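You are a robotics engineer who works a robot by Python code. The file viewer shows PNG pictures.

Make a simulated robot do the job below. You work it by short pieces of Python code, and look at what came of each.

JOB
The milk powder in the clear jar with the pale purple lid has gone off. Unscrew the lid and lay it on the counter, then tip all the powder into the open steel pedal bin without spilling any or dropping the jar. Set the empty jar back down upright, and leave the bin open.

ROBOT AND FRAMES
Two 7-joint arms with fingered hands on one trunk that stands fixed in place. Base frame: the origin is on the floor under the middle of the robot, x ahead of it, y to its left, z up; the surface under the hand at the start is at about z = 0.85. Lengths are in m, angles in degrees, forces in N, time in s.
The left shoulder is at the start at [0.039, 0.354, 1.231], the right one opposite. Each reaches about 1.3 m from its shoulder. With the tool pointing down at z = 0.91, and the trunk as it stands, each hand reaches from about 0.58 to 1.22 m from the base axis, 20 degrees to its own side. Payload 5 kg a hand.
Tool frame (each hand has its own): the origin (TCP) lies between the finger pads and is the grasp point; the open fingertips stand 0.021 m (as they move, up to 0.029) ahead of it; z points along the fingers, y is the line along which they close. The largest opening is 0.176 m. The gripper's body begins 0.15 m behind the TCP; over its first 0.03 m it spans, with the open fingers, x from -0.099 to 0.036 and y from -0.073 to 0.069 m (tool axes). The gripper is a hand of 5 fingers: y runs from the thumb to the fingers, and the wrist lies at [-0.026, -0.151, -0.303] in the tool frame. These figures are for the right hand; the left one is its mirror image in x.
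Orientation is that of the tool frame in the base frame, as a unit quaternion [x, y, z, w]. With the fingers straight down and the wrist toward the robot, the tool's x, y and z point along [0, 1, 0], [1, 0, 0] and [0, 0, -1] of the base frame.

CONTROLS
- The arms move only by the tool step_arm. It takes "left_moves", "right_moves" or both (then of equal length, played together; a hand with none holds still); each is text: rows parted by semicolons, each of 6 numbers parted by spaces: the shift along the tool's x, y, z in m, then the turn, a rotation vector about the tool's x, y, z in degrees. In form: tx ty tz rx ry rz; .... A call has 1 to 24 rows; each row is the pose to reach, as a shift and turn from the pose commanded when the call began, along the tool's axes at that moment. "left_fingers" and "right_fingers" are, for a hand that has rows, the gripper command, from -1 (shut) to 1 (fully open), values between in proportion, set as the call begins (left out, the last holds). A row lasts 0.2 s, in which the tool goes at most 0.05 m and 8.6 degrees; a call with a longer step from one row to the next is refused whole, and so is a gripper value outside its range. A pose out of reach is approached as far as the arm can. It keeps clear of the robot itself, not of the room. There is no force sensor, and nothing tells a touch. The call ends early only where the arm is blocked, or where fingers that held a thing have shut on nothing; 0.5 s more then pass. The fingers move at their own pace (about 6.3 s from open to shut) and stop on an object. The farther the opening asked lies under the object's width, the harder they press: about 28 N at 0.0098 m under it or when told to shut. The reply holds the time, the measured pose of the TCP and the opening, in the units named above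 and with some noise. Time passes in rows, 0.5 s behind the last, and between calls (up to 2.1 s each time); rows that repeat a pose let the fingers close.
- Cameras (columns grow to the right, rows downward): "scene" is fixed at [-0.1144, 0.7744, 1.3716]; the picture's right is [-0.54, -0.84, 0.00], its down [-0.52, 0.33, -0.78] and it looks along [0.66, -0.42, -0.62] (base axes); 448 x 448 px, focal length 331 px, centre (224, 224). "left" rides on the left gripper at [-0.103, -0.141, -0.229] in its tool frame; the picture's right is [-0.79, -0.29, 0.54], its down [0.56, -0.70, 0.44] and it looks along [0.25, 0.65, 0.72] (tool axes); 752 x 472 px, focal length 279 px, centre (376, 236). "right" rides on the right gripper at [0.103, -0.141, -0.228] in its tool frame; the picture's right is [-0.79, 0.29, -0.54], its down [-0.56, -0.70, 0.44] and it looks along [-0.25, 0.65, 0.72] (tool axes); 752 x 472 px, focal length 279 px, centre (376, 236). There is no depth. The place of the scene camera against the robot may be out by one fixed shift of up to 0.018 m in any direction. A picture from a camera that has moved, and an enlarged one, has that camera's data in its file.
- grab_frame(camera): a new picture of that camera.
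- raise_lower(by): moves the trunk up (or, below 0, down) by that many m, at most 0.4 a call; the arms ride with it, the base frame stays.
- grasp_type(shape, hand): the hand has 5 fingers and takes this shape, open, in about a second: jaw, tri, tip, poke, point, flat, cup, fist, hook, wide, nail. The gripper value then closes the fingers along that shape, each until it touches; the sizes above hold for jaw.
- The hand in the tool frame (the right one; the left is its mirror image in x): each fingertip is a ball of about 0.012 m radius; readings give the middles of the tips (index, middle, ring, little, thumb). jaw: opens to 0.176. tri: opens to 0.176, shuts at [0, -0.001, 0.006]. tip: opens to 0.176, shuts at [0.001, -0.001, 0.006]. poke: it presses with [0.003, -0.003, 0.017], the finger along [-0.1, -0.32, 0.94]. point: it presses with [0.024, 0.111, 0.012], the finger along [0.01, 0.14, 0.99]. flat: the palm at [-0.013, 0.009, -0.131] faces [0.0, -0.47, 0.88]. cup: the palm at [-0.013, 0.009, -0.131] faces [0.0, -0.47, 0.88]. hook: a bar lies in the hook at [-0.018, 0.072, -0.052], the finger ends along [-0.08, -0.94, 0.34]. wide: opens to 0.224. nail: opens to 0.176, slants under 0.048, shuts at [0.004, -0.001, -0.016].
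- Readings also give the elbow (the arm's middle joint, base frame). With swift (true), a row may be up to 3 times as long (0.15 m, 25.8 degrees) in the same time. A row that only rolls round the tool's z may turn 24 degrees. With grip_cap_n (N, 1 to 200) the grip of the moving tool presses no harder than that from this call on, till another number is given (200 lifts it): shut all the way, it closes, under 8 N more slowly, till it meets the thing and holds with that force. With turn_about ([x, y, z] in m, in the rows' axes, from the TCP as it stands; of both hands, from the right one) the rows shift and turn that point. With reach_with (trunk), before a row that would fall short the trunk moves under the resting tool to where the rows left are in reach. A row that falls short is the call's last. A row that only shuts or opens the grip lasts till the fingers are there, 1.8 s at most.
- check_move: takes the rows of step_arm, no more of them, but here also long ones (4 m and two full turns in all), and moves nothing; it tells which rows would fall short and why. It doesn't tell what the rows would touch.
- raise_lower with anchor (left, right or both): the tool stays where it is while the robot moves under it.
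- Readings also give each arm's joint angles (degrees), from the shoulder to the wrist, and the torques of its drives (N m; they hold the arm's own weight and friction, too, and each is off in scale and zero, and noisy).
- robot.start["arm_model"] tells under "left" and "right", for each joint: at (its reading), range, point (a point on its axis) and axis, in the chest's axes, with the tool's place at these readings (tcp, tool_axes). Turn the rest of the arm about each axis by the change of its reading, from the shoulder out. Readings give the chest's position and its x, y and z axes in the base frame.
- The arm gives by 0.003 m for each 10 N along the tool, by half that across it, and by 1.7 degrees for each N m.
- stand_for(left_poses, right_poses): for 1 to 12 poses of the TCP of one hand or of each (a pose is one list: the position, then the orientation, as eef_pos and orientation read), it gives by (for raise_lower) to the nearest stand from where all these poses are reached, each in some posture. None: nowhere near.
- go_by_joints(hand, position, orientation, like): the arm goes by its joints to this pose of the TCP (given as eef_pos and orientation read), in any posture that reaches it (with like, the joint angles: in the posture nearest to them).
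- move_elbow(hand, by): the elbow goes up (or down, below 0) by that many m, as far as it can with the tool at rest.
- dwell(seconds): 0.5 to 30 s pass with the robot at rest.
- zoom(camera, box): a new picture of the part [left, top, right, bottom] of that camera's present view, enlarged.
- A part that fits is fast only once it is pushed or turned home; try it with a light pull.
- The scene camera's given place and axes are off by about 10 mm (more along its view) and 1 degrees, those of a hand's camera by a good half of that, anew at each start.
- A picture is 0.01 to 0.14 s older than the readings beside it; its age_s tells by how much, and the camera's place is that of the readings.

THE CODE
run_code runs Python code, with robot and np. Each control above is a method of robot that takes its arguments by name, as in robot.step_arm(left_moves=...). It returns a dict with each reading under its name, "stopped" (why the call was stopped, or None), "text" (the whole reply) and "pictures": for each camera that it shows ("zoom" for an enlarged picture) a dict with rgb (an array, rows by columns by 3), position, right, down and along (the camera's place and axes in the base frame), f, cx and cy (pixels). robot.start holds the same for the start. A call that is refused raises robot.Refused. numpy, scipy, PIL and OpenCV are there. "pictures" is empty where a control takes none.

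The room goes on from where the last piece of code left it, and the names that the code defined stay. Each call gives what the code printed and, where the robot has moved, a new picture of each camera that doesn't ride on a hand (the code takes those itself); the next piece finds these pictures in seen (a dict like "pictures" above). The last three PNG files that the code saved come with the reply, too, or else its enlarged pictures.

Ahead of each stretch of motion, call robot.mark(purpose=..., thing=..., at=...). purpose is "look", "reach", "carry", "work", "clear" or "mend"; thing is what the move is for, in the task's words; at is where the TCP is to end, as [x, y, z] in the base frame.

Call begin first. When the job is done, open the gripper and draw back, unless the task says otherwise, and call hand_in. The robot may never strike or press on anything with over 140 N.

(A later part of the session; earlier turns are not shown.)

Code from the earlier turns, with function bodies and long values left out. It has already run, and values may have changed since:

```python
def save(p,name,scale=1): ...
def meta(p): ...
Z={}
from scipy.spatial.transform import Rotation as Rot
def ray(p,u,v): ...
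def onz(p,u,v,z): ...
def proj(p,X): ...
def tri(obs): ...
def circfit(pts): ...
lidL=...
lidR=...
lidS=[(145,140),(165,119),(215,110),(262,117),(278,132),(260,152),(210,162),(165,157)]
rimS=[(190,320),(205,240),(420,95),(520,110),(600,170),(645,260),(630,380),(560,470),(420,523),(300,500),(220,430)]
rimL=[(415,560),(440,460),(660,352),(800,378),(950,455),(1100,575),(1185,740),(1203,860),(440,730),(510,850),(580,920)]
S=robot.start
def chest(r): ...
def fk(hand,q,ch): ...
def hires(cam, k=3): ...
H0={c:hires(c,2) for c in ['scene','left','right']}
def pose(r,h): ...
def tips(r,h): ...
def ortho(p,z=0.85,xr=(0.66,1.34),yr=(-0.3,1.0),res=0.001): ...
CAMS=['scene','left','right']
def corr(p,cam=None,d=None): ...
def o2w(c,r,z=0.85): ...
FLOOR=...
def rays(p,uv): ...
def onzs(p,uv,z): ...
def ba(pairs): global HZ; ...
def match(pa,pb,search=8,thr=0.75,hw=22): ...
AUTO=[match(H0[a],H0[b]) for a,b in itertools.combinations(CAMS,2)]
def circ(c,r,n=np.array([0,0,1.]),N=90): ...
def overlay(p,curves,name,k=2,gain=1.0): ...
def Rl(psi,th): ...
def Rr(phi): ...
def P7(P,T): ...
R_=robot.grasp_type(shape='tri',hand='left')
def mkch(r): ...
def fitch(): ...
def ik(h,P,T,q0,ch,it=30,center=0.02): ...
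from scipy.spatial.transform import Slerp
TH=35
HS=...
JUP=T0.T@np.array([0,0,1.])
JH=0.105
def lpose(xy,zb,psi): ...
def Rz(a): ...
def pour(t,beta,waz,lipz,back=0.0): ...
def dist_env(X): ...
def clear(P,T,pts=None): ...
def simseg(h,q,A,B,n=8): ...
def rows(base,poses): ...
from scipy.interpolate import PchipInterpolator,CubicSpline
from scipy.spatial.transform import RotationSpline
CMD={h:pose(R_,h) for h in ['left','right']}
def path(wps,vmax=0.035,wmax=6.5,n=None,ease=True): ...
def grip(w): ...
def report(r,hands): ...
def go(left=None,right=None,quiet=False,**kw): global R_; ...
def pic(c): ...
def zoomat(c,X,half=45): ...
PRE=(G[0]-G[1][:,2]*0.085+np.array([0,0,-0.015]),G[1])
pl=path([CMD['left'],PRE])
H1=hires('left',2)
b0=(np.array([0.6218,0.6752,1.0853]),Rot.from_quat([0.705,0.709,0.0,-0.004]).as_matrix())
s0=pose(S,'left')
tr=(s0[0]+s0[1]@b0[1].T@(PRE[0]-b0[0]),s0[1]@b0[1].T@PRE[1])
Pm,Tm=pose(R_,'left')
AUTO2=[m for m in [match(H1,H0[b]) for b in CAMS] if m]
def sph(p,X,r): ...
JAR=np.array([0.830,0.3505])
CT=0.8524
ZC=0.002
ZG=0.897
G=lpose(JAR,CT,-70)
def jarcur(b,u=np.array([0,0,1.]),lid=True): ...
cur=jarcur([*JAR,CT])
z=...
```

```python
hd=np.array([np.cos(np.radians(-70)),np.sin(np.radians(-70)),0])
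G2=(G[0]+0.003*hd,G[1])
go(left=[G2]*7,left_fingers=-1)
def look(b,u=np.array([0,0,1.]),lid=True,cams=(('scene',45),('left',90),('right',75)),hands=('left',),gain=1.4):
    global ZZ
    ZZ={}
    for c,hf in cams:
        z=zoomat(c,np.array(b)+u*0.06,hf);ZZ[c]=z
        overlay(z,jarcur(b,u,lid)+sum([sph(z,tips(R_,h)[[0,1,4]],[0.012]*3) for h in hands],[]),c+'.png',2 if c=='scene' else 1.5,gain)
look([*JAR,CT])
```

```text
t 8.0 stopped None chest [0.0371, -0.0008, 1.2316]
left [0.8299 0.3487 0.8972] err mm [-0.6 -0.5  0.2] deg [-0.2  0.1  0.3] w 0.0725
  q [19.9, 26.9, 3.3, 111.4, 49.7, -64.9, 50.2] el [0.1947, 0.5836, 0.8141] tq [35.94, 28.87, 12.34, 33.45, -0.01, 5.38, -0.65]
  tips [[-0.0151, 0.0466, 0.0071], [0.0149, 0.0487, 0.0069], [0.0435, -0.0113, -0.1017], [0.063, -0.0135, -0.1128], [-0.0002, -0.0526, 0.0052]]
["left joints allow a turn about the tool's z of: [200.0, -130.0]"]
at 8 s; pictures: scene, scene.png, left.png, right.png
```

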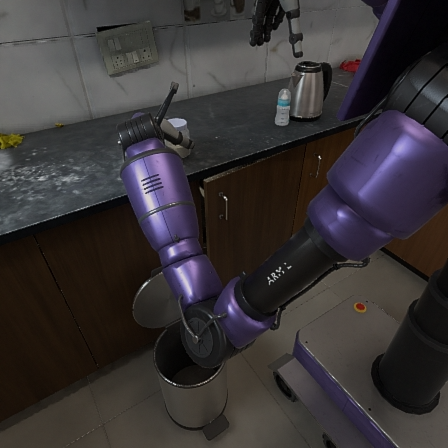

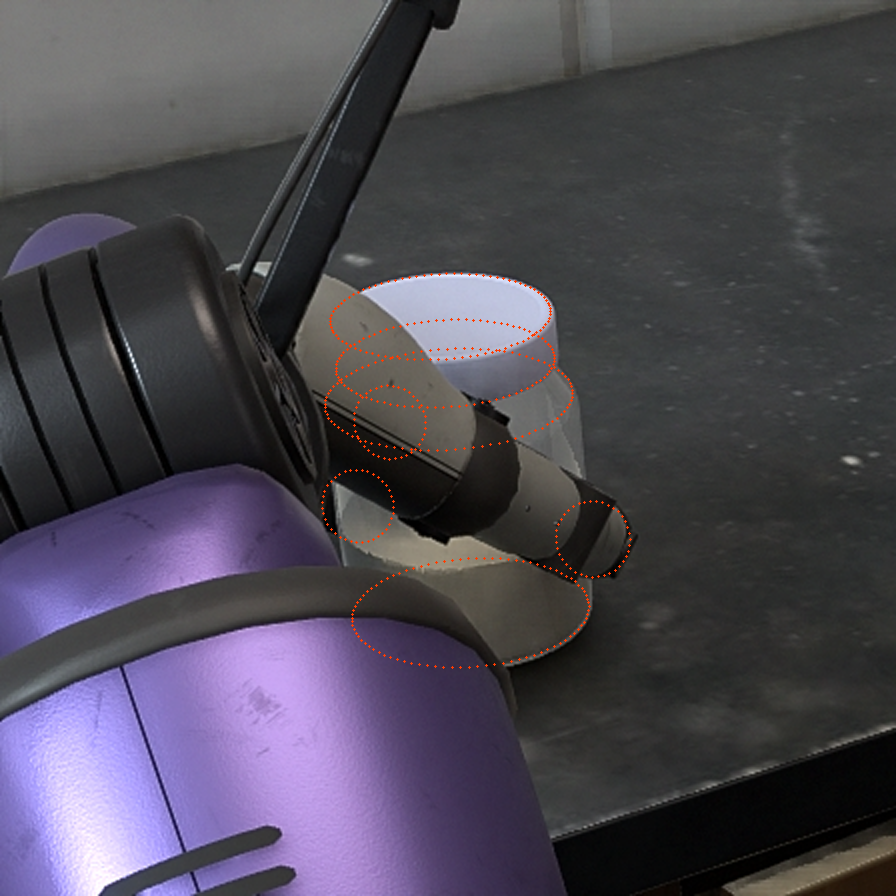

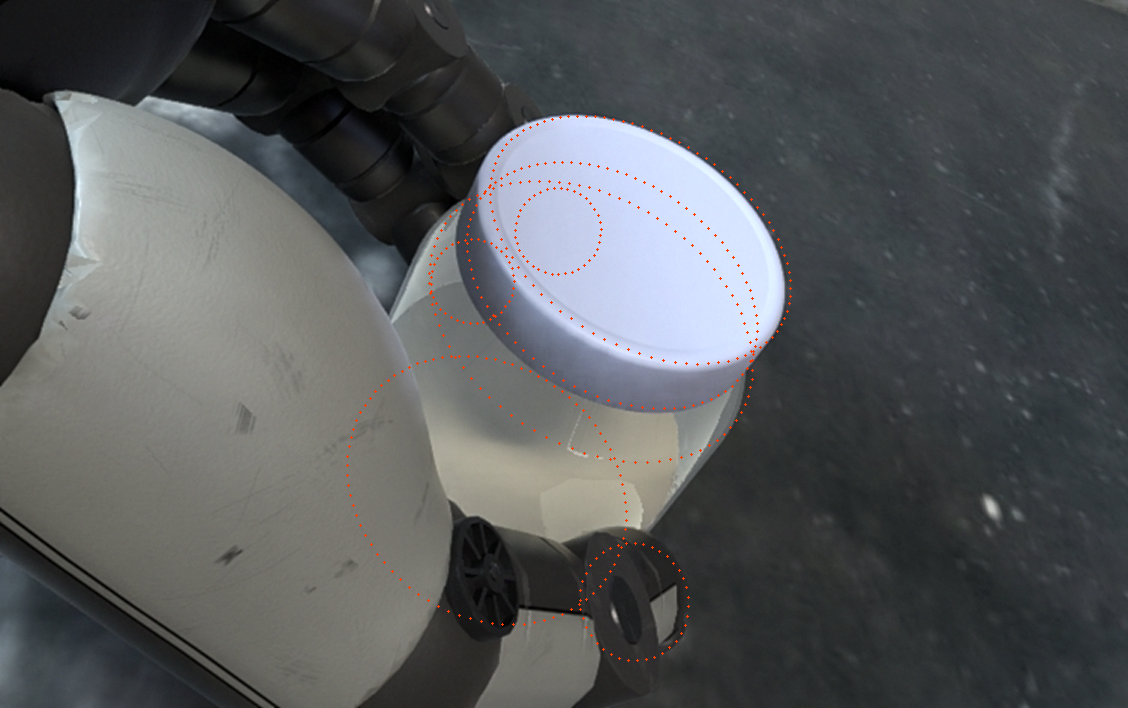

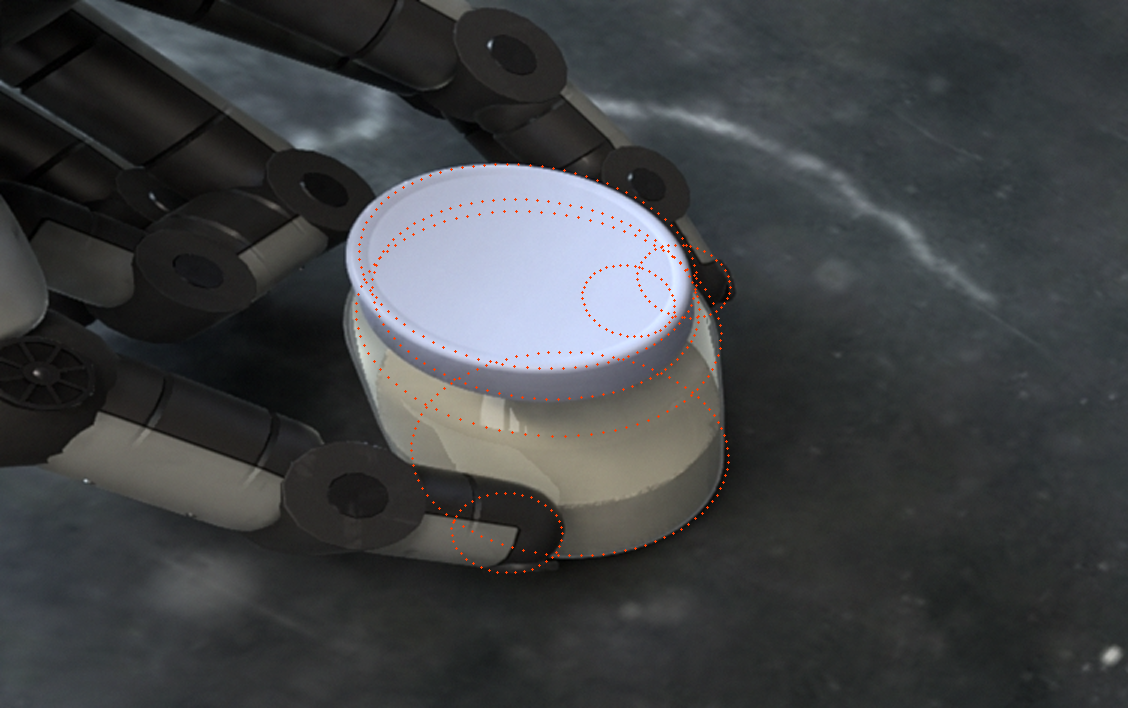

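```python
Pm,Tm=CMD['left']
JB=Tm.T@(np.array([0.830,0.3518,CT])-Pm);print(JB)
U=np.array([0.755,0.11])
CMD['right']=pose(R_,'right')
for f0 in [-60,-75,-90]:
    ps=[(np.array([*U,1.01]),Rr(f0))]+[(np.array([*U,0.958]),Rr(f)) for f in range(f0,190,15)]
    print(f0,[f for f in range(f0,190,15)]);print(robot.check_move(right_moves=rows(CMD['right'],ps))['text'])
print(robot.check_move(left_moves=rows(CMD['left'],[lpose(JAR,CT+0.02,-70),lpose(U,CT+0.02,-80),lpose(U,CT,-80)]))['text'])
q,e,pts=simseg('left',R_['left_joint angles'],CMD['left'],lpose(U,CT,-80));print(q.round(),pts.round(2),clear(*lpose(U,CT,-80),pts))
```

```text
[0.0380159  0.00044463 0.0234654 ]
-60 [-60, -45, -30, -15, 0, 15, 30, 45, 60, 75, 90, 105, 120, 135, 150, 165, 180]
right hand would fall short: row 17, 18 (row 17: the arm is stretched; short by 0.0 m and 9.0 degrees; no clear posture reaches the last pose from here; it does with the tool turned by [0.0, -30.0, 0.0] degrees about the base axes; with reach_with the robot looks for a place from which the rows are in reach)
right fingertips at the last pose, as now bent (base frame): [[0.653, 0.098, 0.953], [0.653, 0.128, 0.952], [0.652, 0.157, 0.959], [0.655, 0.184, 0.991], [0.854, 0.109, 0.956]]
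-75 [-75, -60, -45, -30, -15, 0, 15, 30, 45, 60, 75, 90, 105, 120, 135, 150, 165, 180]
right hand would fall short: row 18, 19 (row 18: the arm is stretched; short by 0.001 m and 9.0 degrees; no clear posture reaches the last pose from here; it does with the tool turned by [0.0, -30.0, 0.0] degrees about the base axes; with reach_with the robot looks for a place from which the rows are in reach)
right fingertips at the last pose, as now bent (base frame): [[0.653, 0.098, 0.953], [0.653, 0.128, 0.952], [0.652, 0.157, 0.959], [0.655, 0.184, 0.991], [0.854, 0.109, 0.956]]
-90 [-90, -75, -60, -45, -30, -15, 0, 15, 30, 45, 60, 75, 90, 105, 120, 135, 150, 165, 180]
right hand would fall short: row 19, 20 (row 19: the arm is stretched; short by 0.003 m and 8.0 degrees; no clear posture reaches the last pose from here; it does with the tool turned by [0.0, -30.0, 0.0] degrees about the base axes; with reach_with the robot looks for a place from which the rows are in reach)
right fingertips at the last pose, as now bent (base frame): [[0.653, 0.098, 0.953], [0.653, 0.128, 0.952], [0.652, 0.157, 0.959], [0.655, 0.184, 0.991], [0.854, 0.109, 0.956]]
every row is in reach
left fingertips at the last pose, as now bent (base frame): [[0.804, 0.1, 0.905], [0.804, 0.118, 0.88], [0.725, 0.211, 0.92], [0.719, 0.23, 0.91], [0.706, 0.093, 0.894]]
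[ 21.  20. -15. 121.  37. -66.  61.] [[0.06 0.27 1.23]
 [0.06 0.35 1.23]
 [0.1  0.4  1.09]
 [0.22 0.51 0.79]
 [0.35 0.46 0.85]
 [0.56 0.34 1.05]
 [0.6  0.31 1.02]] [ 0.358  0.309 -0.002  0.413]
at 8 s; pictures: scene
```

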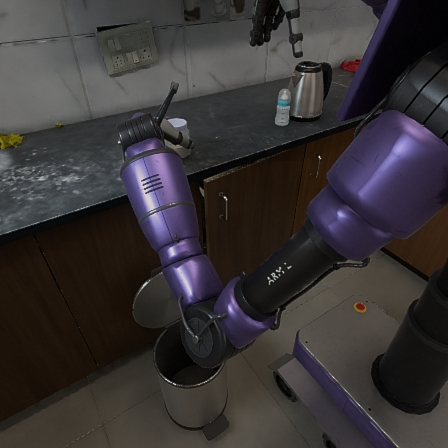

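```python
robot.mark(purpose='reach',thing='the pale purple lid',at=[0.755,0.11,0.958])
R_=robot.grasp_type(shape='tri',hand='right');report(R_,['right','left'])
CMD['right']=pose(R_,'right')
LU=lpose(U,CT+0.0005,-80)
pl=path([CMD['left'],lpose(JAR+(U-JAR)*0.1,CT+0.018,-71),lpose(JAR+(U-JAR)*0.9,CT+0.018,-79),LU],vmax=0.025,n=14)
pr=path([CMD['right'],(np.array([0.757,0.09,1.07]),Rr(-55)),(np.array([*U,1.0]),Rr(-70))],n=17)
robot.mark(purpose='carry',thing='the clear jar, to where both hands reach it',at=LU[0].round(3).tolist())
go(left=pl,right=pr,right_fingers=grip(0.095))
Pm,Tm=pose(R_,'left')
look(Pm+Tm@JB,cams=(('scene',60),('left',100),('right',100)),hands=('left','right'))
```

```text
t 8.9 stopped None chest [0.037, -0.0008, 1.2317]
right [0.7645 0.0175 1.1515] err mm [-0.2  0.   0.4] deg [-0.1  0.1 -0.2] w 0.1741
  q [86.9, 5.8, -52.7, 96.8, 42.5, -117.0, 63.4] el [0.5362, -0.3732, 1.1905] tq [71.4, -0.28, 27.45, 7.56, -4.12, 3.01, -0.5]
  tips [[0.015, 0.0994, 0.0053], [-0.0157, 0.1007, 0.0072], [-0.0446, -0.0134, -0.0905], [-0.0638, -0.0151, -0.0995], [-0.0001, -0.1011, 0.0038]]
left [0.83   0.3488 0.8975] err mm [-0.5 -0.4  0.5] deg [-0.1  0.1  0.2] w 0.0719
  q [19.9, 26.9, 3.3, 111.4, 49.7, -64.9, 50.1] el [0.1947, 0.5836, 0.8141] tq [34.96, 28.98, 11.84, 32.35, -0.12, 5.21, -0.7]
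  tips [[-0.0151, 0.0466, 0.0071], [0.0157, 0.0487, 0.0077], [0.0433, -0.01, -0.1133], [0.0646, -0.0095, -0.1235], [-0.0002, -0.0526, 0.0052]]
t 13.3 stopped None chest [0.0372, 0.0016, 1.2321]
left [0.7567 0.1068 0.8963] err mm [ 1.7 -0.6 -1.2] deg [-0.3  0.1  0.3] w 0.0718
  q [20.6, 16.0, -12.7, 121.1, 36.2, -68.8, 57.7] el [0.207, 0.4833, 0.7769] tq [33.81, 2.39, 8.37, 34.13, -0.52, 5.21, -0.56]
  tips [[-0.0151, 0.0466, 0.0071], [0.0157, 0.0487, 0.0077], [0.0439, -0.0078, -0.1144], [0.0646, -0.0095, -0.1235], [0.0008, -0.0522, 0.0046]]
right [0.7524 0.1083 1.0014] err mm [-2.6 -1.7  1.4] deg [ 0.  -0.1  0.1] w 0.0946
  q [107.0, -14.5, -97.5, 61.7, 82.3, -116.2, 140.0] el [0.5037, -0.1939, 1.3281] tq [70.07, 12.15, 21.48, -6.89, -3.06, -3.2, -0.2]
  tips [[0.0151, 0.0592, 0.0066], [-0.0155, 0.0598, 0.0071], [-0.0428, -0.014, -0.0964], [-0.0635, -0.0135, -0.1087], [0.0008, -0.0618, 0.0056]]
["left joints allow a turn about the tool's z of: [220.0, -70.0]", "right joints allow a turn about the tool's z of: [20.0, -220.0]"]
at 13 s; pictures: scene, scene.png, left.png, right.png
```

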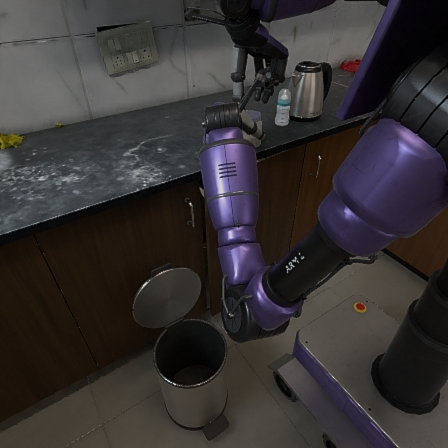

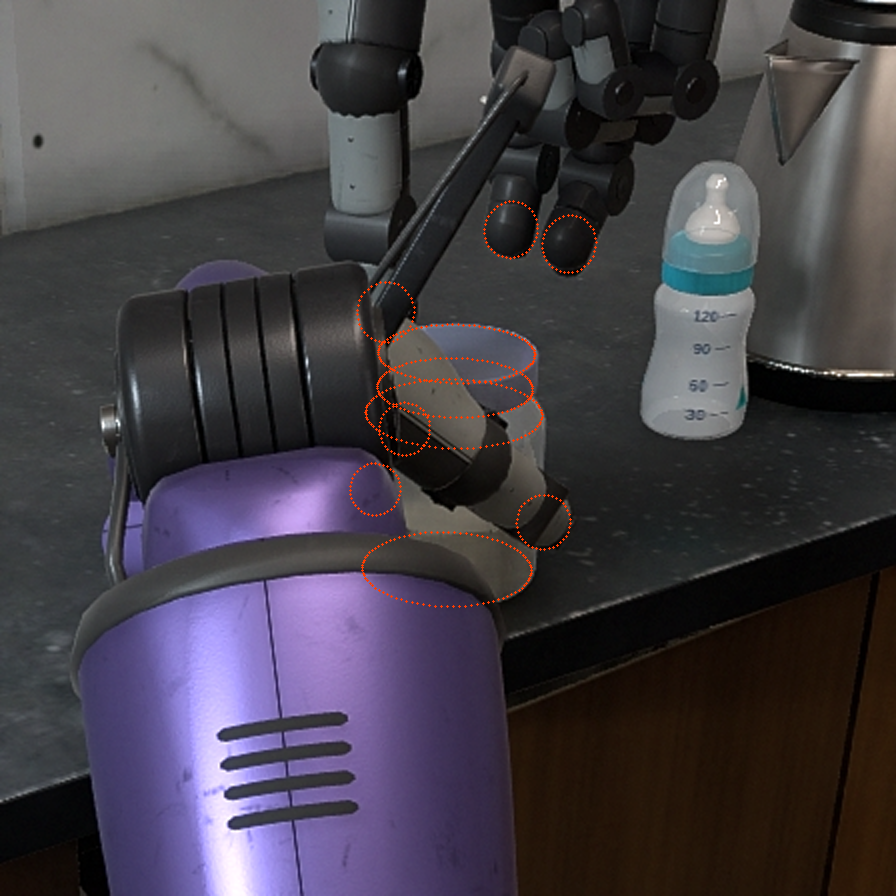

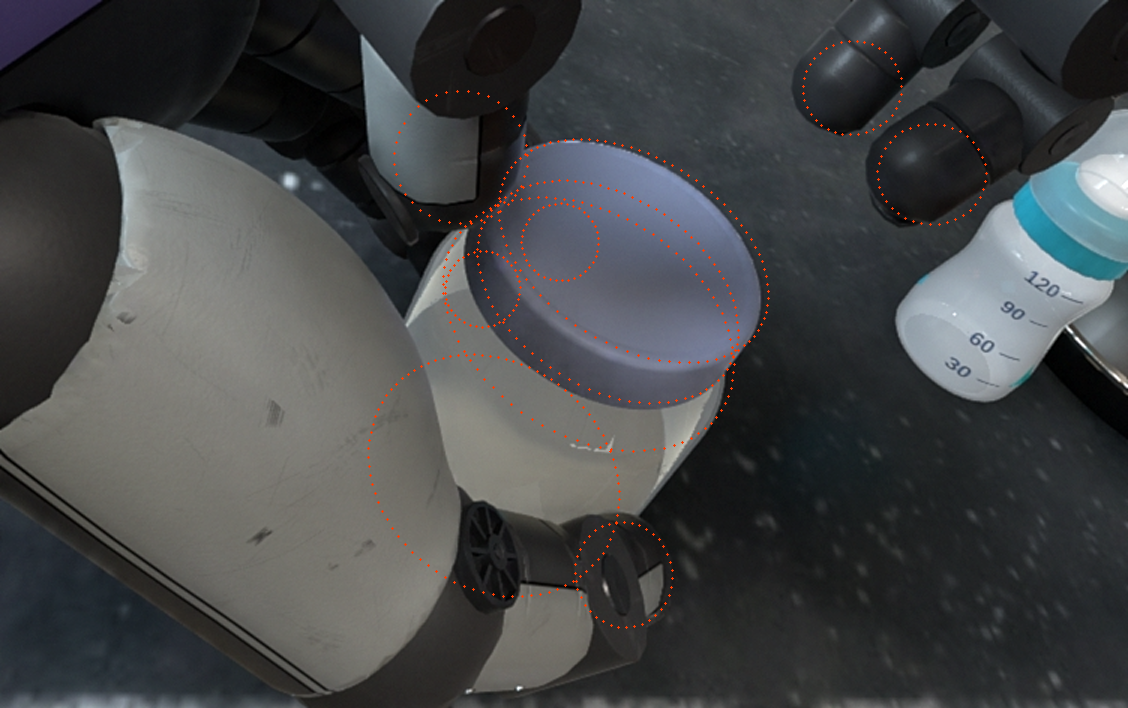

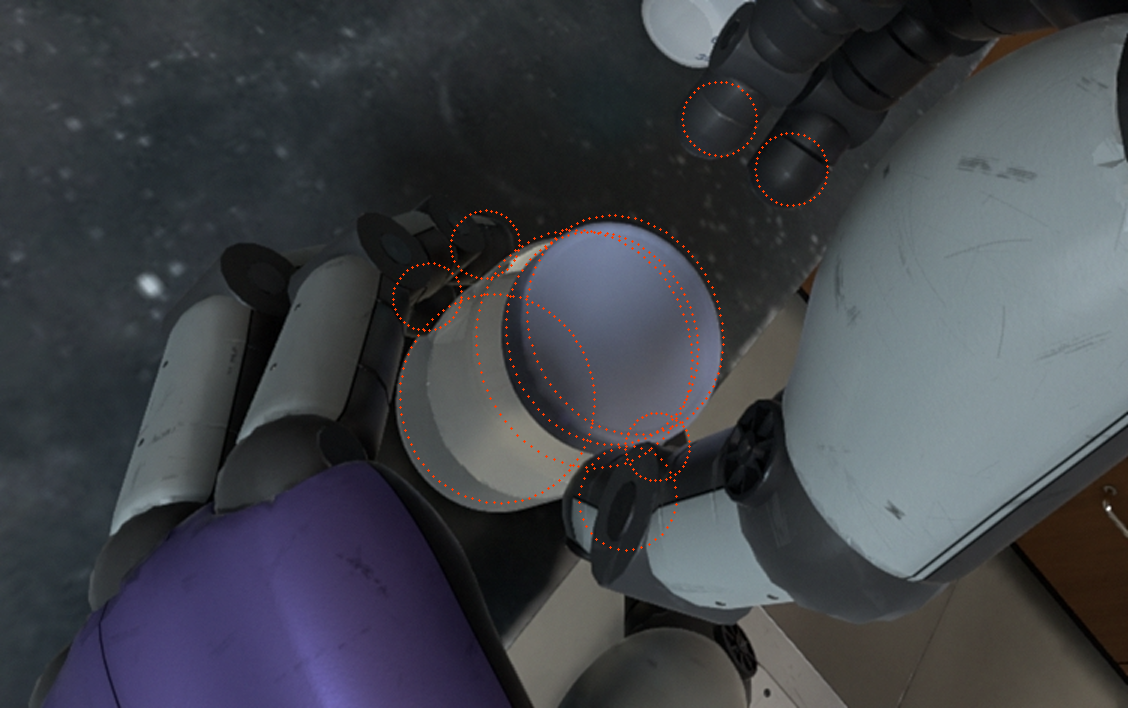

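```python
lr=np.array([(600,222),(680,245),(720,320),(712,385),(522,310),(545,392),(600,436),(550,246)])/1.5
ll=np.array([(480,215),(510,158),(570,141),(660,165),(730,225),(761,300),(735,358),(680,368),(580,335),(510,275)])/1.5
for z in [0.957,0.959,0.961]:
    print(z,circfit(onzs(corr(ZZ['right']),lr,z)),circfit(onzs(corr(ZZ['left']),ll,z)))
print(Pm+Tm@JB)
# left index joints: upper faces lie in the plane x_tool ~ -0.028
def onplane(p,u,v,P,n):
    o,d=ray(p,u,v);return o+d*((P-o)@n)/(d@n)
for uv in [(390,240),(470,235),(340,440)]:
    X=onplane(corr(ZZ['right']),uv[0]/1.5,uv[1]/1.5,Pm-0.027*Tm[:,0],Tm[:,0]);print(X.round(3),(Tm.T@(X-Pm)).round(3),np.linalg.norm(X[:2]-U))
```

```text
0.957 (array([0.7559, 0.1103, 0.0356]), np.float64(0.0011)) (array([0.7564, 0.1115, 0.0356]), np.float64(0.0014))
0.959 (array([0.7562, 0.1116, 0.0353]), np.float64(0.0011)) (array([0.7543, 0.1128, 0.0351]), np.float64(0.0014))
0.961 (array([0.7565, 0.1128, 0.035 ]), np.float64(0.0011)) (array([0.7523, 0.1141, 0.0346]), np.float64(0.0014))
[0.75655989 0.10922364 0.85168904]
[0.823 0.148 0.949] [-0.027  0.072 -0.054] 0.07783894379330156
[0.81  0.117 0.929] [-0.027  0.054 -0.019] 0.055601219583367334
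[0.79  0.208 0.994] [-0.027  0.05  -0.133] 0.10425439794281445
at 13 s; pictures: none, as the robot has not moved
```

```python
HL=hires('left',2);HR=hires('right',2)
overlay(HL,[],'l.png',1,1.4);overlay(HR,[],'r.png',1,1.4)
RS=R_
zs=zoomat('scene',[0.75,0.13,1.08],80);overlay(zs,[],'s.png',2,1.8)
```

```text
at 13 s; pictures: l.png, r.png, s.png
```

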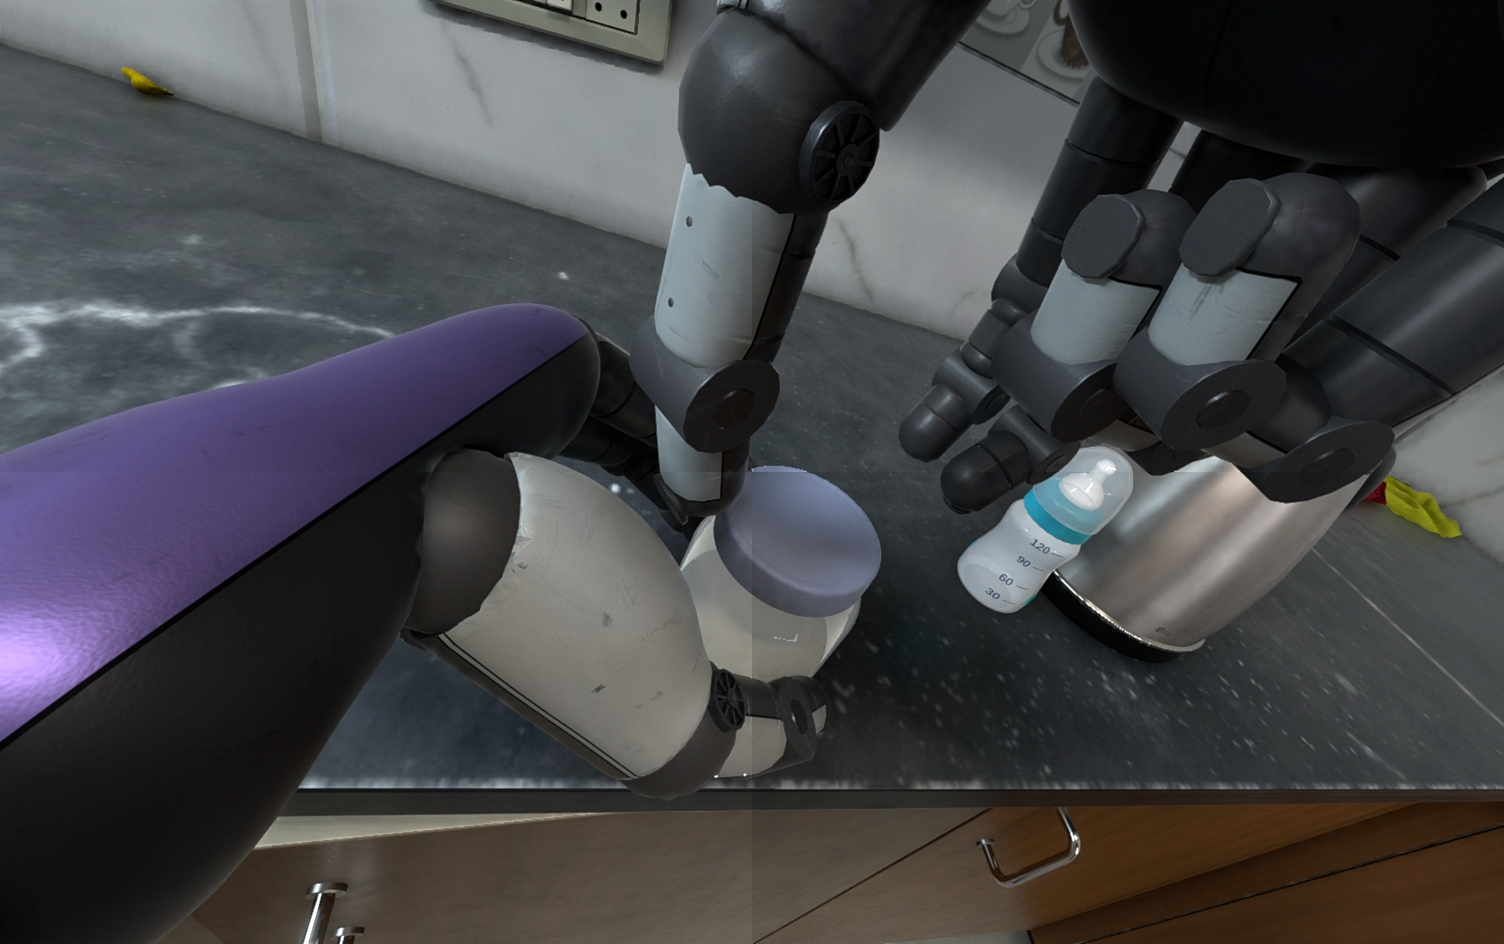

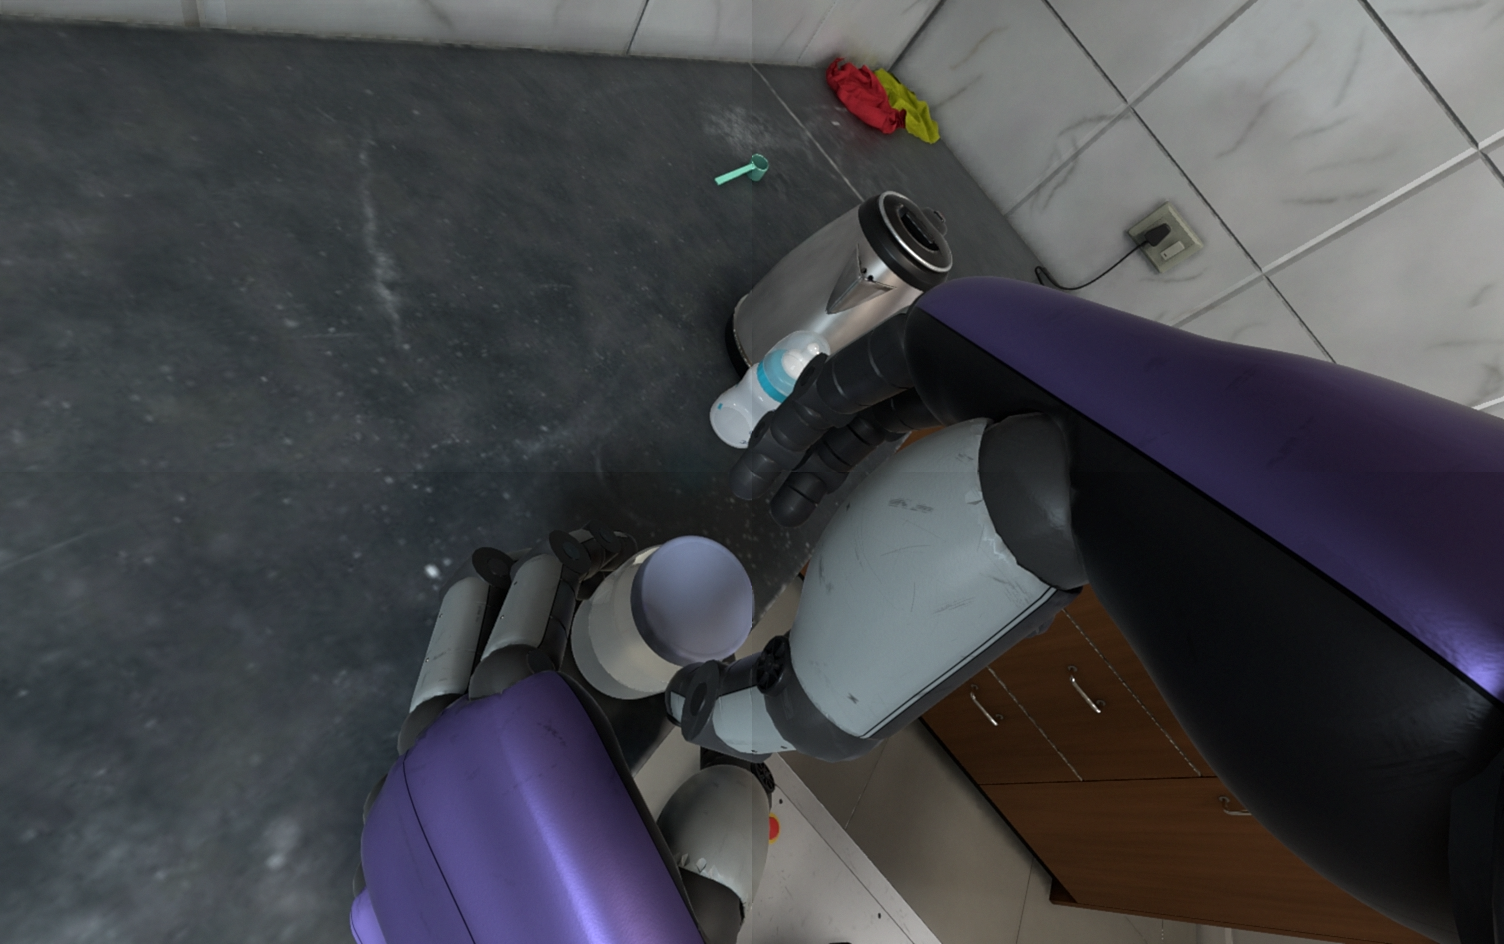

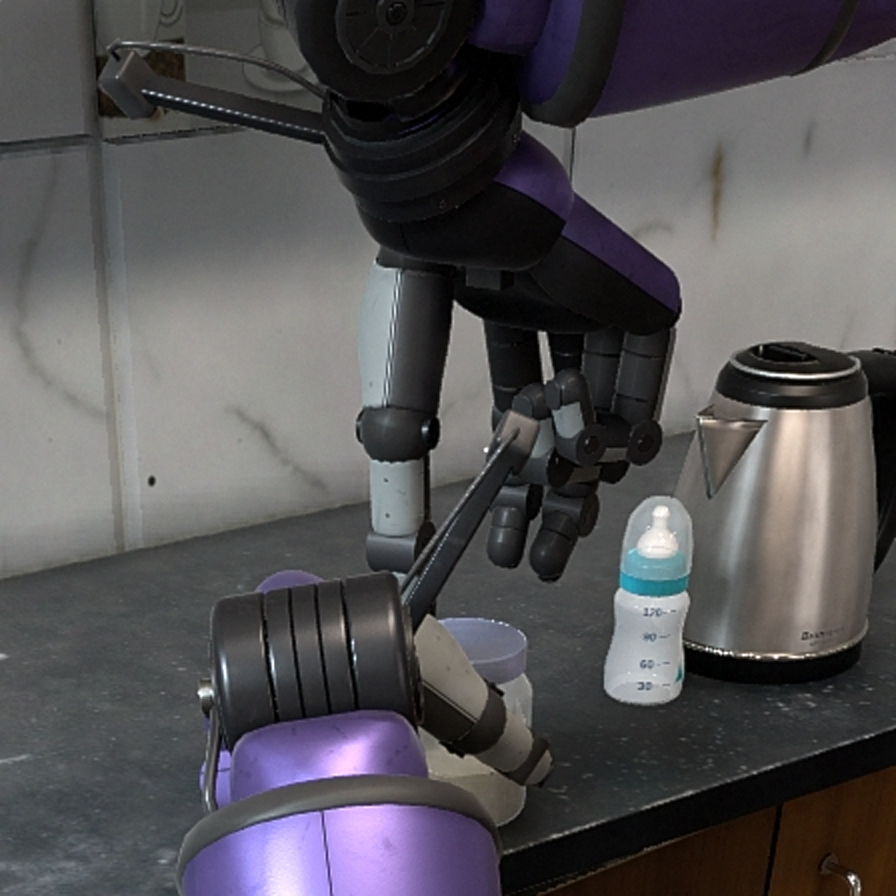

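```python
U=np.array([0.7555,0.1115])
cl,cr,cs=corr(HL),corr(HR),corr(zs)
PL,TL=pose(RS,'left');PR,TR=pose(RS,'right')
def showL(n,obs):
    X,e=tri(obs);d=X[:2]-U;print('L',n,'tool',(TL.T@(X-PL)).round(3),'r %.3f az %.0f z %.3f'%(np.linalg.norm(d),np.degrees(np.arctan2(d[1],d[0])),X[2]),np.round(e,4))
def showR(n,obs):
    X,e=tri(obs);t=TR.T@(X-PR);print('R',n,'tool',t.round(3),'r %.3f az phi%+.0f z %.3f'%(np.linalg.norm(t[:2]),np.degrees(np.arctan2(t[0],t[1])),0.958-t[2]),np.round(e,4))
showL('cover tip',[(cl,590,332),(cr,560,675)])
showL('thumb wheel',[(cl,728,698),(cr,764,776)])
showL('shell corner',[(cl,510,456),(cr,675,865)])
showR('thumb wheel',[(cl,845,157),(cs,433,432)])
showR('thumb IP',[(cl,735,408),(cs,427,540)])
showR('thumb dot1',[(cl,689,221),(cs,384,492)])
showR('thumb dot2',[(cl,671,302),(cs,387,516)])
showR('little DIP',[(cl,1222,413),(cs,591,444)])
showR('little PIP',[(cl,1330,461),(cs,645,443)])
showR('ring DIP',[(cl,1100,405),(cs,560,470)])
showR('middle DIP',[(cl,1050,465),(cs,590,515)])
# index-side edge of the left cover: intersect rays of the right camera with the plane of that edge in the left camera
o,d1=ray(cl,590,332);_,d2=ray(cl,200,600);n=np.cross(d1,d2)
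for uv in [(560,675),(590,720),(630,790),(670,870),(700,940)]:
    X=onplane(cr,*uv,o,n);d=X[:2]-U;print((TL.T@(X-PL)).round(3),'r %.3f az %.0f z %.3f'%(np.linalg.norm(d),np.degrees(np.arctan2(d[1],d[0])),X[2]))
```

```text
L cover tip tool [-0.035  0.042 -0.144] r 0.103 az 76 z 1.007 [0.0002 0.0002]
L thumb wheel tool [-0.021 -0.074 -0.093] r 0.094 az 151 z 0.967 [0.0001 0.0001]
L shell corner tool [-0.025 -0.03  -0.169] r 0.123 az 114 z 1.013 [0.0004 0.0004]
R thumb wheel tool [-0.422 -0.423 -0.142] r 0.597 az phi-135 z 1.100 [0.0273 0.0273]
R thumb IP tool [-0.387 -0.399 -0.183] r 0.556 az phi-136 z 1.141 [0.1411 0.1411]
R thumb dot1 tool [-0.364 -0.328 -0.117] r 0.490 az phi-132 z 1.075 [0.0959 0.0959]
R thumb dot2 tool [-0.35  -0.322 -0.121] r 0.476 az phi-133 z 1.079 [0.1208 0.1208]
R little DIP tool [-0.414 -0.83  -0.28 ] r 0.927 az phi-153 z 1.238 [0.1527 0.1527]
R little PIP tool [-0.328 -0.428 -0.147] r 0.540 az phi-143 z 1.105 [0.1934 0.1934]
R ring DIP tool [-0.58  -1.259 -0.487] r 1.386 az phi-155 z 1.445 [0.0815 0.0815]
R middle DIP tool [-0.687 -1.739 -0.807] r 1.869 az phi-158 z 1.765 [0.0258 0.0258]
[-0.036  0.042 -0.144] r 0.102 az 76 z 1.008
[-0.036  0.024 -0.153] r 0.103 az 86 z 1.013
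[-0.035  0.    -0.166] r 0.111 az 100 z 1.019
[-0.032 -0.024 -0.179] r 0.126 az 111 z 1.024
[-0.028 -0.042 -0.189] r 0.140 az 117 z 1.027
at 13 s; pictures: none, as the robot has not moved
```

```python
for n,a,b in [('thumb wheel',(845,157),(433,432)),('thumb IP',(735,408),(427,540)),('dot1',(689,221),(384,492)),('dot2',(671,302),(387,516)),('little DIP',(1222,413),(591,444)),('little PIP',(1330,461),(645,443)),('ring DIP',(1100,405),(560,470)),('middle DIP',(1050,465),(590,515))]:
    showR(n,[(cl,*a),(cs,b[0]/2,b[1]/2)])
showR('dot1',[(cl,689,221),(cr,783,747)]);showR('dot2',[(cl,671,302),(cr,753,748)])
showR('dot1',[(cs,384/2,492/2),(cr,783,747)])
```

```text
R thumb wheel tool [-0.019 -0.077 -0.095] r 0.080 az phi-166 z 1.053 [0.0011 0.0011]
R thumb IP tool [-0.022 -0.083 -0.042] r 0.086 az phi-165 z 1.000 [0.0011 0.0011]
R dot1 tool [-0.001 -0.094 -0.069] r 0.094 az phi-180 z 1.027 [0.0024 0.0024]
R dot2 tool [-0.003 -0.094 -0.055] r 0.094 az phi-178 z 1.013 [0. 0.]
R little DIP tool [-0.073 -0.006 -0.081] r 0.074 az phi-95 z 1.039 [0.001 0.001]
R little PIP tool [-0.089  0.026 -0.079] r 0.092 az phi-74 z 1.037 [0.0001 0.0001]
R ring DIP tool [-0.053 -0.002 -0.066] r 0.053 az phi-93 z 1.024 [0.0006 0.0006]
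R middle DIP tool [-0.023  0.088 -0.01 ] r 0.091 az phi-15 z 0.968 [0.0021 0.0021]
R dot1 tool [ 0.003 -0.092 -0.07 ] r 0.092 az phi+178 z 1.028 [0.0001 0.0001]
R dot2 tool [ 0.002 -0.091 -0.052] r 0.091 az phi+179 z 1.010 [0.0004 0.0004]
R dot1 tool [ 0.    -0.091 -0.066] r 0.091 az phi+180 z 1.024 [0.0007 0.0007]
at 13 s; pictures: none, as the robot has not moved
```

```python
for n,uv,xt in [('mid PIP',(492,565),0.003),('idx PIP',(567,551),-0.026),('idx MCP',(541,660),-0.026)]:
    X=onplane(cr,*uv,PL+xt*TL[:,0],TL[:,0]);print(n,(TL.T@(X-PL)).round(3))
def chain(pts,n=5): return np.vstack([np.linspace(a,b,n) for a,b in zip(pts[:-1],pts[1:])])
def handmodel(w,right=False):
    d=(w-0.072)/2
    M=np.vstack([chain([[-.015,.048+d,.007,.013],[-.014,.056+d,-.019,.015],[-.012,.072+.7*d,-.054,.018],[-.011,.062+.3*d,-.09,.016],[-.011,.052,-.13,.02]]),
      chain([[.015,.049+d,.007,.013],[.016,.064+d,-.015,.015],[.018,.088+.7*d,-.047,.018],[.019,.06,-.13,.02]]),
      chain([[0,-.051-d,.005,.014],[0,-.071-.6*d,-.036,.021],[0,-.074-.3*d,-.065,.017],[0,-.075-.1*d,-.094,.023],[0,-.06,-.135,.031],[0,-.045,-.18,.028]]),
      chain([[-.014,.043,-.143,.023],[-.012,0,-.166,.025],[-.004,-.042,-.195,.027],[.026,-.1,-.24,.055],[.026,-.151,-.303,.065]]),
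      chain([[.048,.06,-.135,.02],[.048,.035,-.06,.018],[.044,0,-.066,.016]]),chain([[.078,.05,-.15,.02],[.077,.026,-.079,.018],[.066,-.006,-.081,.016]]),
      chain([[0,-.12,-.25,.012],[-.108,-.146,-.235,.02]])])
    if right: M[:,0]*=-1
    return M
def gap(PRr,TRr,w,PLl=None,TLl=None):
    PLl=PL if PLl is None else PLl;TLl=TL if TLl is None else TLl
    a=handmodel(0.072);b=handmodel(w,True)
    A=a[:,:3]@TLl.T+PLl;B=b[:,:3]@TRr.T+PRr
    d=np.linalg.norm(A[:,None]-B[None],axis=2)-a[:,3][:,None]-b[:,3][None]
    i,j=np.unravel_index(d.argmin(),d.shape);return round(d.min()*1000),a[i,:3].round(2).tolist(),b[j,:3].round(2).tolist()
for f in range(-110,160,10):
    print(f,gap(np.array([*U,0.959]),Rr(f),0.066),gap(np.array([*U,0.959]),Rr(f),0.086)[0],gap(np.array([*U,0.969]),Rr(f),0.086)[0])
```

```text
mid PIP [ 0.003  0.094 -0.064]
idx PIP [-0.026  0.071 -0.057]
idx MCP [-0.026  0.05  -0.132]
-110 (0, [-0.01, 0.05, -0.12], [-0.0, -0.07, -0.04]) -5 -1
-100 (1, [-0.01, 0.04, -0.14], [-0.0, -0.07, -0.04]) -5 -3
-90 (2, [-0.01, 0.03, -0.15], [-0.0, -0.07, -0.04]) -4 -2
-80 (5, [-0.01, 0.02, -0.15], [-0.0, -0.07, -0.04]) 0 1
-70 (11, [-0.01, 0.01, -0.16], [-0.0, -0.07, -0.04]) 6 6
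-60 (7, [0.0, -0.06, -0.14], [-0.0, -0.07, -0.04]) 2 6
-50 (5, [0.0, -0.06, -0.14], [-0.0, -0.07, -0.04]) -1 4
-40 (5, [0.0, -0.06, -0.12], [-0.0, -0.07, -0.04]) 1 6
-30 (9, [0.0, -0.07, -0.11], [-0.0, -0.07, -0.04]) 4 9
-20 (9, [-0.01, 0.06, -0.03], [0.02, 0.05, 0.01]) 4 11
-10 (5, [-0.01, 0.06, -0.03], [0.02, 0.05, 0.01]) 4 12
0 (2, [-0.01, 0.06, -0.04], [0.02, 0.05, 0.01]) -1 8
10 (2, [-0.01, 0.06, -0.04], [0.02, 0.05, 0.01]) -4 4
20 (3, [-0.01, 0.07, -0.05], [0.02, 0.05, 0.01]) -4 1
30 (4, [-0.01, 0.06, -0.03], [-0.02, 0.05, 0.01]) -4 0
40 (1, [-0.01, 0.06, -0.04], [-0.02, 0.05, 0.01]) -5 1
50 (1, [-0.01, 0.07, -0.05], [-0.02, 0.05, 0.01]) -6 1
60 (1, [-0.01, 0.07, -0.07], [-0.02, 0.06, -0.01]) -7 -1
70 (-1, [-0.01, 0.06, -0.1], [-0.02, 0.07, -0.02]) -8 -2
80 (-6, [-0.01, 0.04, -0.14], [-0.02, 0.09, -0.05]) -11 -6
90 (-10, [-0.01, 0.04, -0.14], [-0.02, 0.09, -0.05]) -16 -10
100 (-11, [-0.01, 0.02, -0.15], [-0.02, 0.09, -0.05]) -17 -11
110 (-9, [-0.01, 0.01, -0.16], [-0.02, 0.09, -0.05]) -15 -10
120 (-3, [-0.01, 0.0, -0.17], [-0.02, 0.09, -0.05]) -8 -5
130 (2, [0.0, -0.06, -0.15], [-0.02, 0.09, -0.05]) -4 2
140 (-2, [0.0, -0.06, -0.14], [-0.02, 0.09, -0.05]) -8 -1
150 (0, [0.0, -0.06, -0.14], [-0.02, 0.09, -0.05]) -5 1
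at 13 s; pictures: none, as the robot has not moved
```

```python
robot.mark(purpose='reach',thing='the pale purple lid',at=[0.7555,0.1115,0.959])
CMD['right']=pose(R_,'right')
ZL=0.959
A=CMD['right'];B=(np.array([*U,ZL]),Rr(-70))
go(right=path([A,(np.array([*U,0.985]),Rr(-70)),B],vmax=0.012),right_fingers=grip(0.078))
look([*U,CT],cams=(('left',100),('right',100)),hands=('right',))
```

```text
t 14.9 stopped None chest [0.0373, 0.0016, 1.2321]
right [0.7577 0.1131 0.9583] err mm [ 2.2  1.6 -0.7] deg [-0.2  0.2  0.3] w 0.0786
  q [103.9, -15.3, -98.7, 60.4, 80.2, -114.5, 140.3] el [0.5045, -0.1875, 1.303] tq [69.68, 11.06, 21.03, -6.7, -3.1, -3.4, -0.12]
  tips [[0.0149, 0.0511, 0.0074], [-0.0158, 0.0515, 0.0059], [-0.0428, -0.012, -0.0967], [-0.0642, -0.0139, -0.1085], [0.0, -0.0535, 0.0053]]
["right joints allow a turn about the tool's z of: [20.0, -220.0]"]
at 15 s; pictures: scene, left.png, right.png
```

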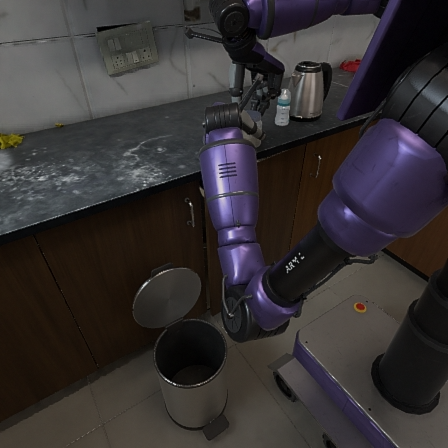

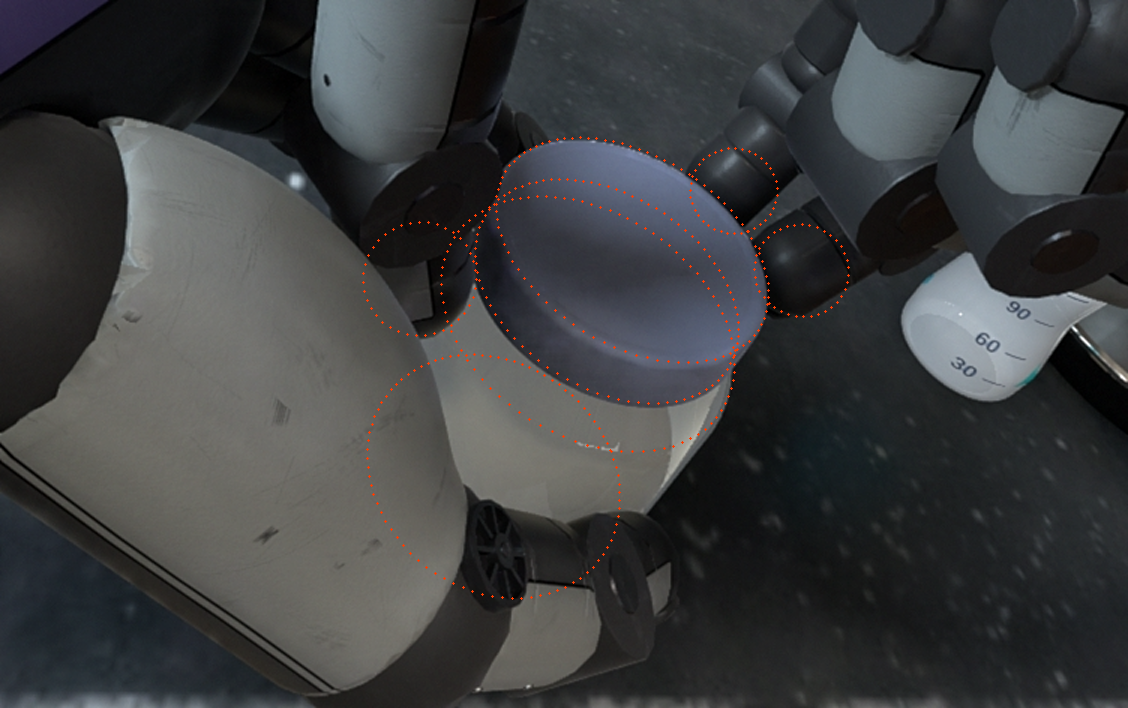

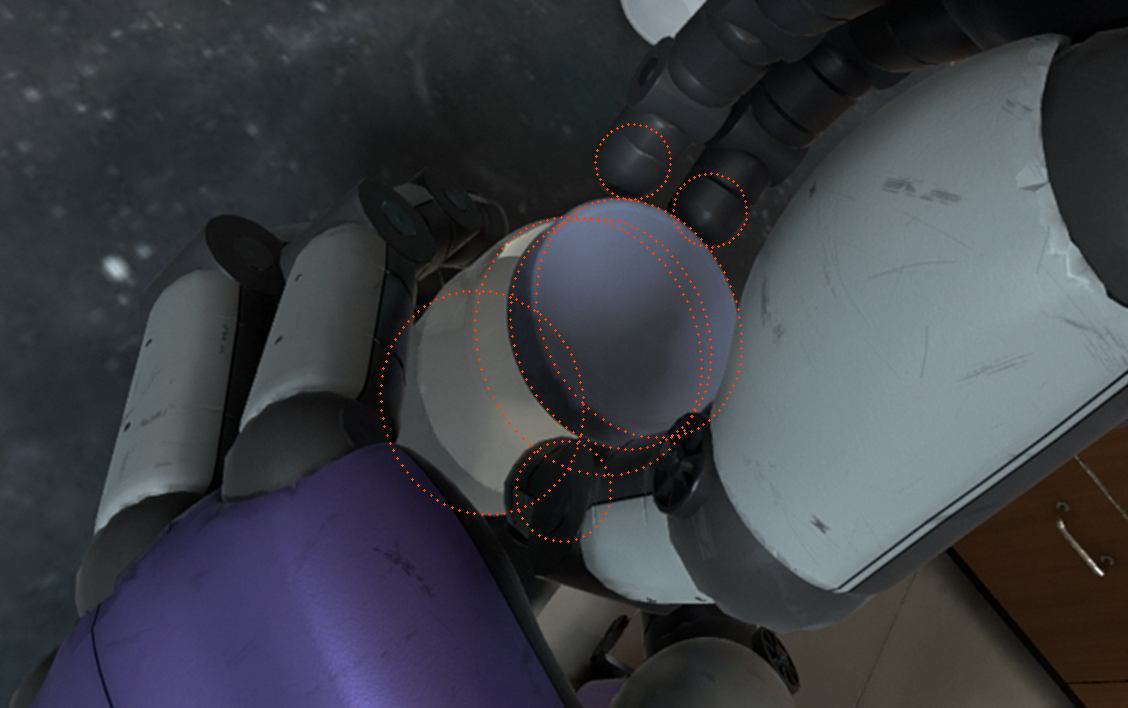

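```python
CMD['right']=(B[0]+np.array([0.0022,0.0016,-0.0008]),Rot.from_rotvec(np.radians([-0.1,0.1,0.2])).as_matrix()@B[1])
robot.mark(purpose='work',thing='the pale purple lid',at=[0.7555,0.1115,0.96])
go(right=[B]*4,left=[CMD['left']],right_fingers=-1)
def turn(f0,f1,z0,z1,w=8.0):
    n=int(np.ceil(abs(f1-f0)/w+1));ww=np.ones(n);ww[0]=ww[-1]=0.5;s=np.cumsum(ww)/ww.sum()
    return [(np.array([*U,z0+(z1-z0)*x]),Rr(f0+(f1-f0)*x)) for x in s]
if 0.055<R_['right_width']<0.072:
    go(right=turn(-70,40,ZL,ZL+0.001),left=[CMD['left']])
look([*U,CT],cams=(('scene',60),('left',120),('right',120)),hands=('right',))
```

```text
t 16.2 stopped None chest [0.0373, 0.0016, 1.2321]
left [0.7566 0.1067 0.896 ] err mm [ 1.6 -0.7 -1.5] deg [-0.2  0.   0.2] w 0.0717
  q [20.5, 16.0, -12.7, 121.1, 36.2, -68.8, 57.6] el [0.2111, 0.4845, 0.7766] tq [35.14, 1.53, 8.46, 33.03, -0.5, 5.12, -0.47]
  tips [[-0.0151, 0.0466, 0.0071], [0.0157, 0.0487, 0.0077], [0.0439, -0.0078, -0.1144], [0.0646, -0.0095, -0.1235], [0.0001, -0.0525, 0.0056]]
right [0.7548 0.1107 0.9597] err mm [-0.7 -0.8  0.7] deg [ 0.2 -0.1 -0.3] w 0.065
  q [103.9, -14.8, -98.4, 61.4, 80.3, -114.7, 141.4] el [0.5068, -0.1901, 1.3059] tq [69.89, 9.75, 23.33, -4.2, -2.87, -3.21, -0.49]
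  tips [[0.0149, 0.0451, 0.0059], [-0.0153, 0.0448, 0.0061], [-0.0432, -0.0126, -0.1026], [-0.0632, -0.0141, -0.1132], [-0.0004, -0.0441, 0.0041]]
["left joints allow a turn about the tool's z of: [210.0, -60.0]", "right joints allow a turn about the tool's z of: [20.0, -220.0]"]
t 19.7 stopped None chest [0.0371, 0.001, 1.2318]
left [0.757  0.1071 0.8962] err mm [ 2.  -0.3 -1.3] deg [-0.   0.4  0.5] w 0.0702
  q [20.6, 15.9, -12.8, 121.1, 35.9, -69.0, 57.8] el [0.2096, 0.4826, 0.7756] tq [32.8, 0.77, 7.29, 33.36, -0.3, 5.03, -0.77]
  tips [[-0.0165, 0.0454, 0.0065], [0.0164, 0.0483, 0.0065], [0.0439, -0.0078, -0.1144], [0.0646, -0.0095, -0.1235], [0.0001, -0.0525, 0.0056]]
right [0.7523 0.111  0.9603] err mm [-3.2 -0.5  0.3] deg [-0.3  0.2 -0.1] w 0.0616
  q [101.0, 15.6, -93.2, 96.6, 69.0, -61.1, 48.1] el [0.5248, -0.4545, 1.2865] tq [72.07, 5.22, 38.79, -1.56, -3.13, 3.59, -0.25]
  tips [[0.0164, 0.0428, 0.0068], [-0.0161, 0.0426, 0.0058], [-0.0437, -0.008, -0.1154], [-0.0648, -0.0101, -0.1228], [0.0002, -0.0445, 0.005]]
["left joints allow a turn about the tool's z of: [220.0, -110.0]", "right joints allow a turn about the tool's z of: [130.0, -110.0]"]
at 20 s; pictures: scene, scene.png, left.png, right.png
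```

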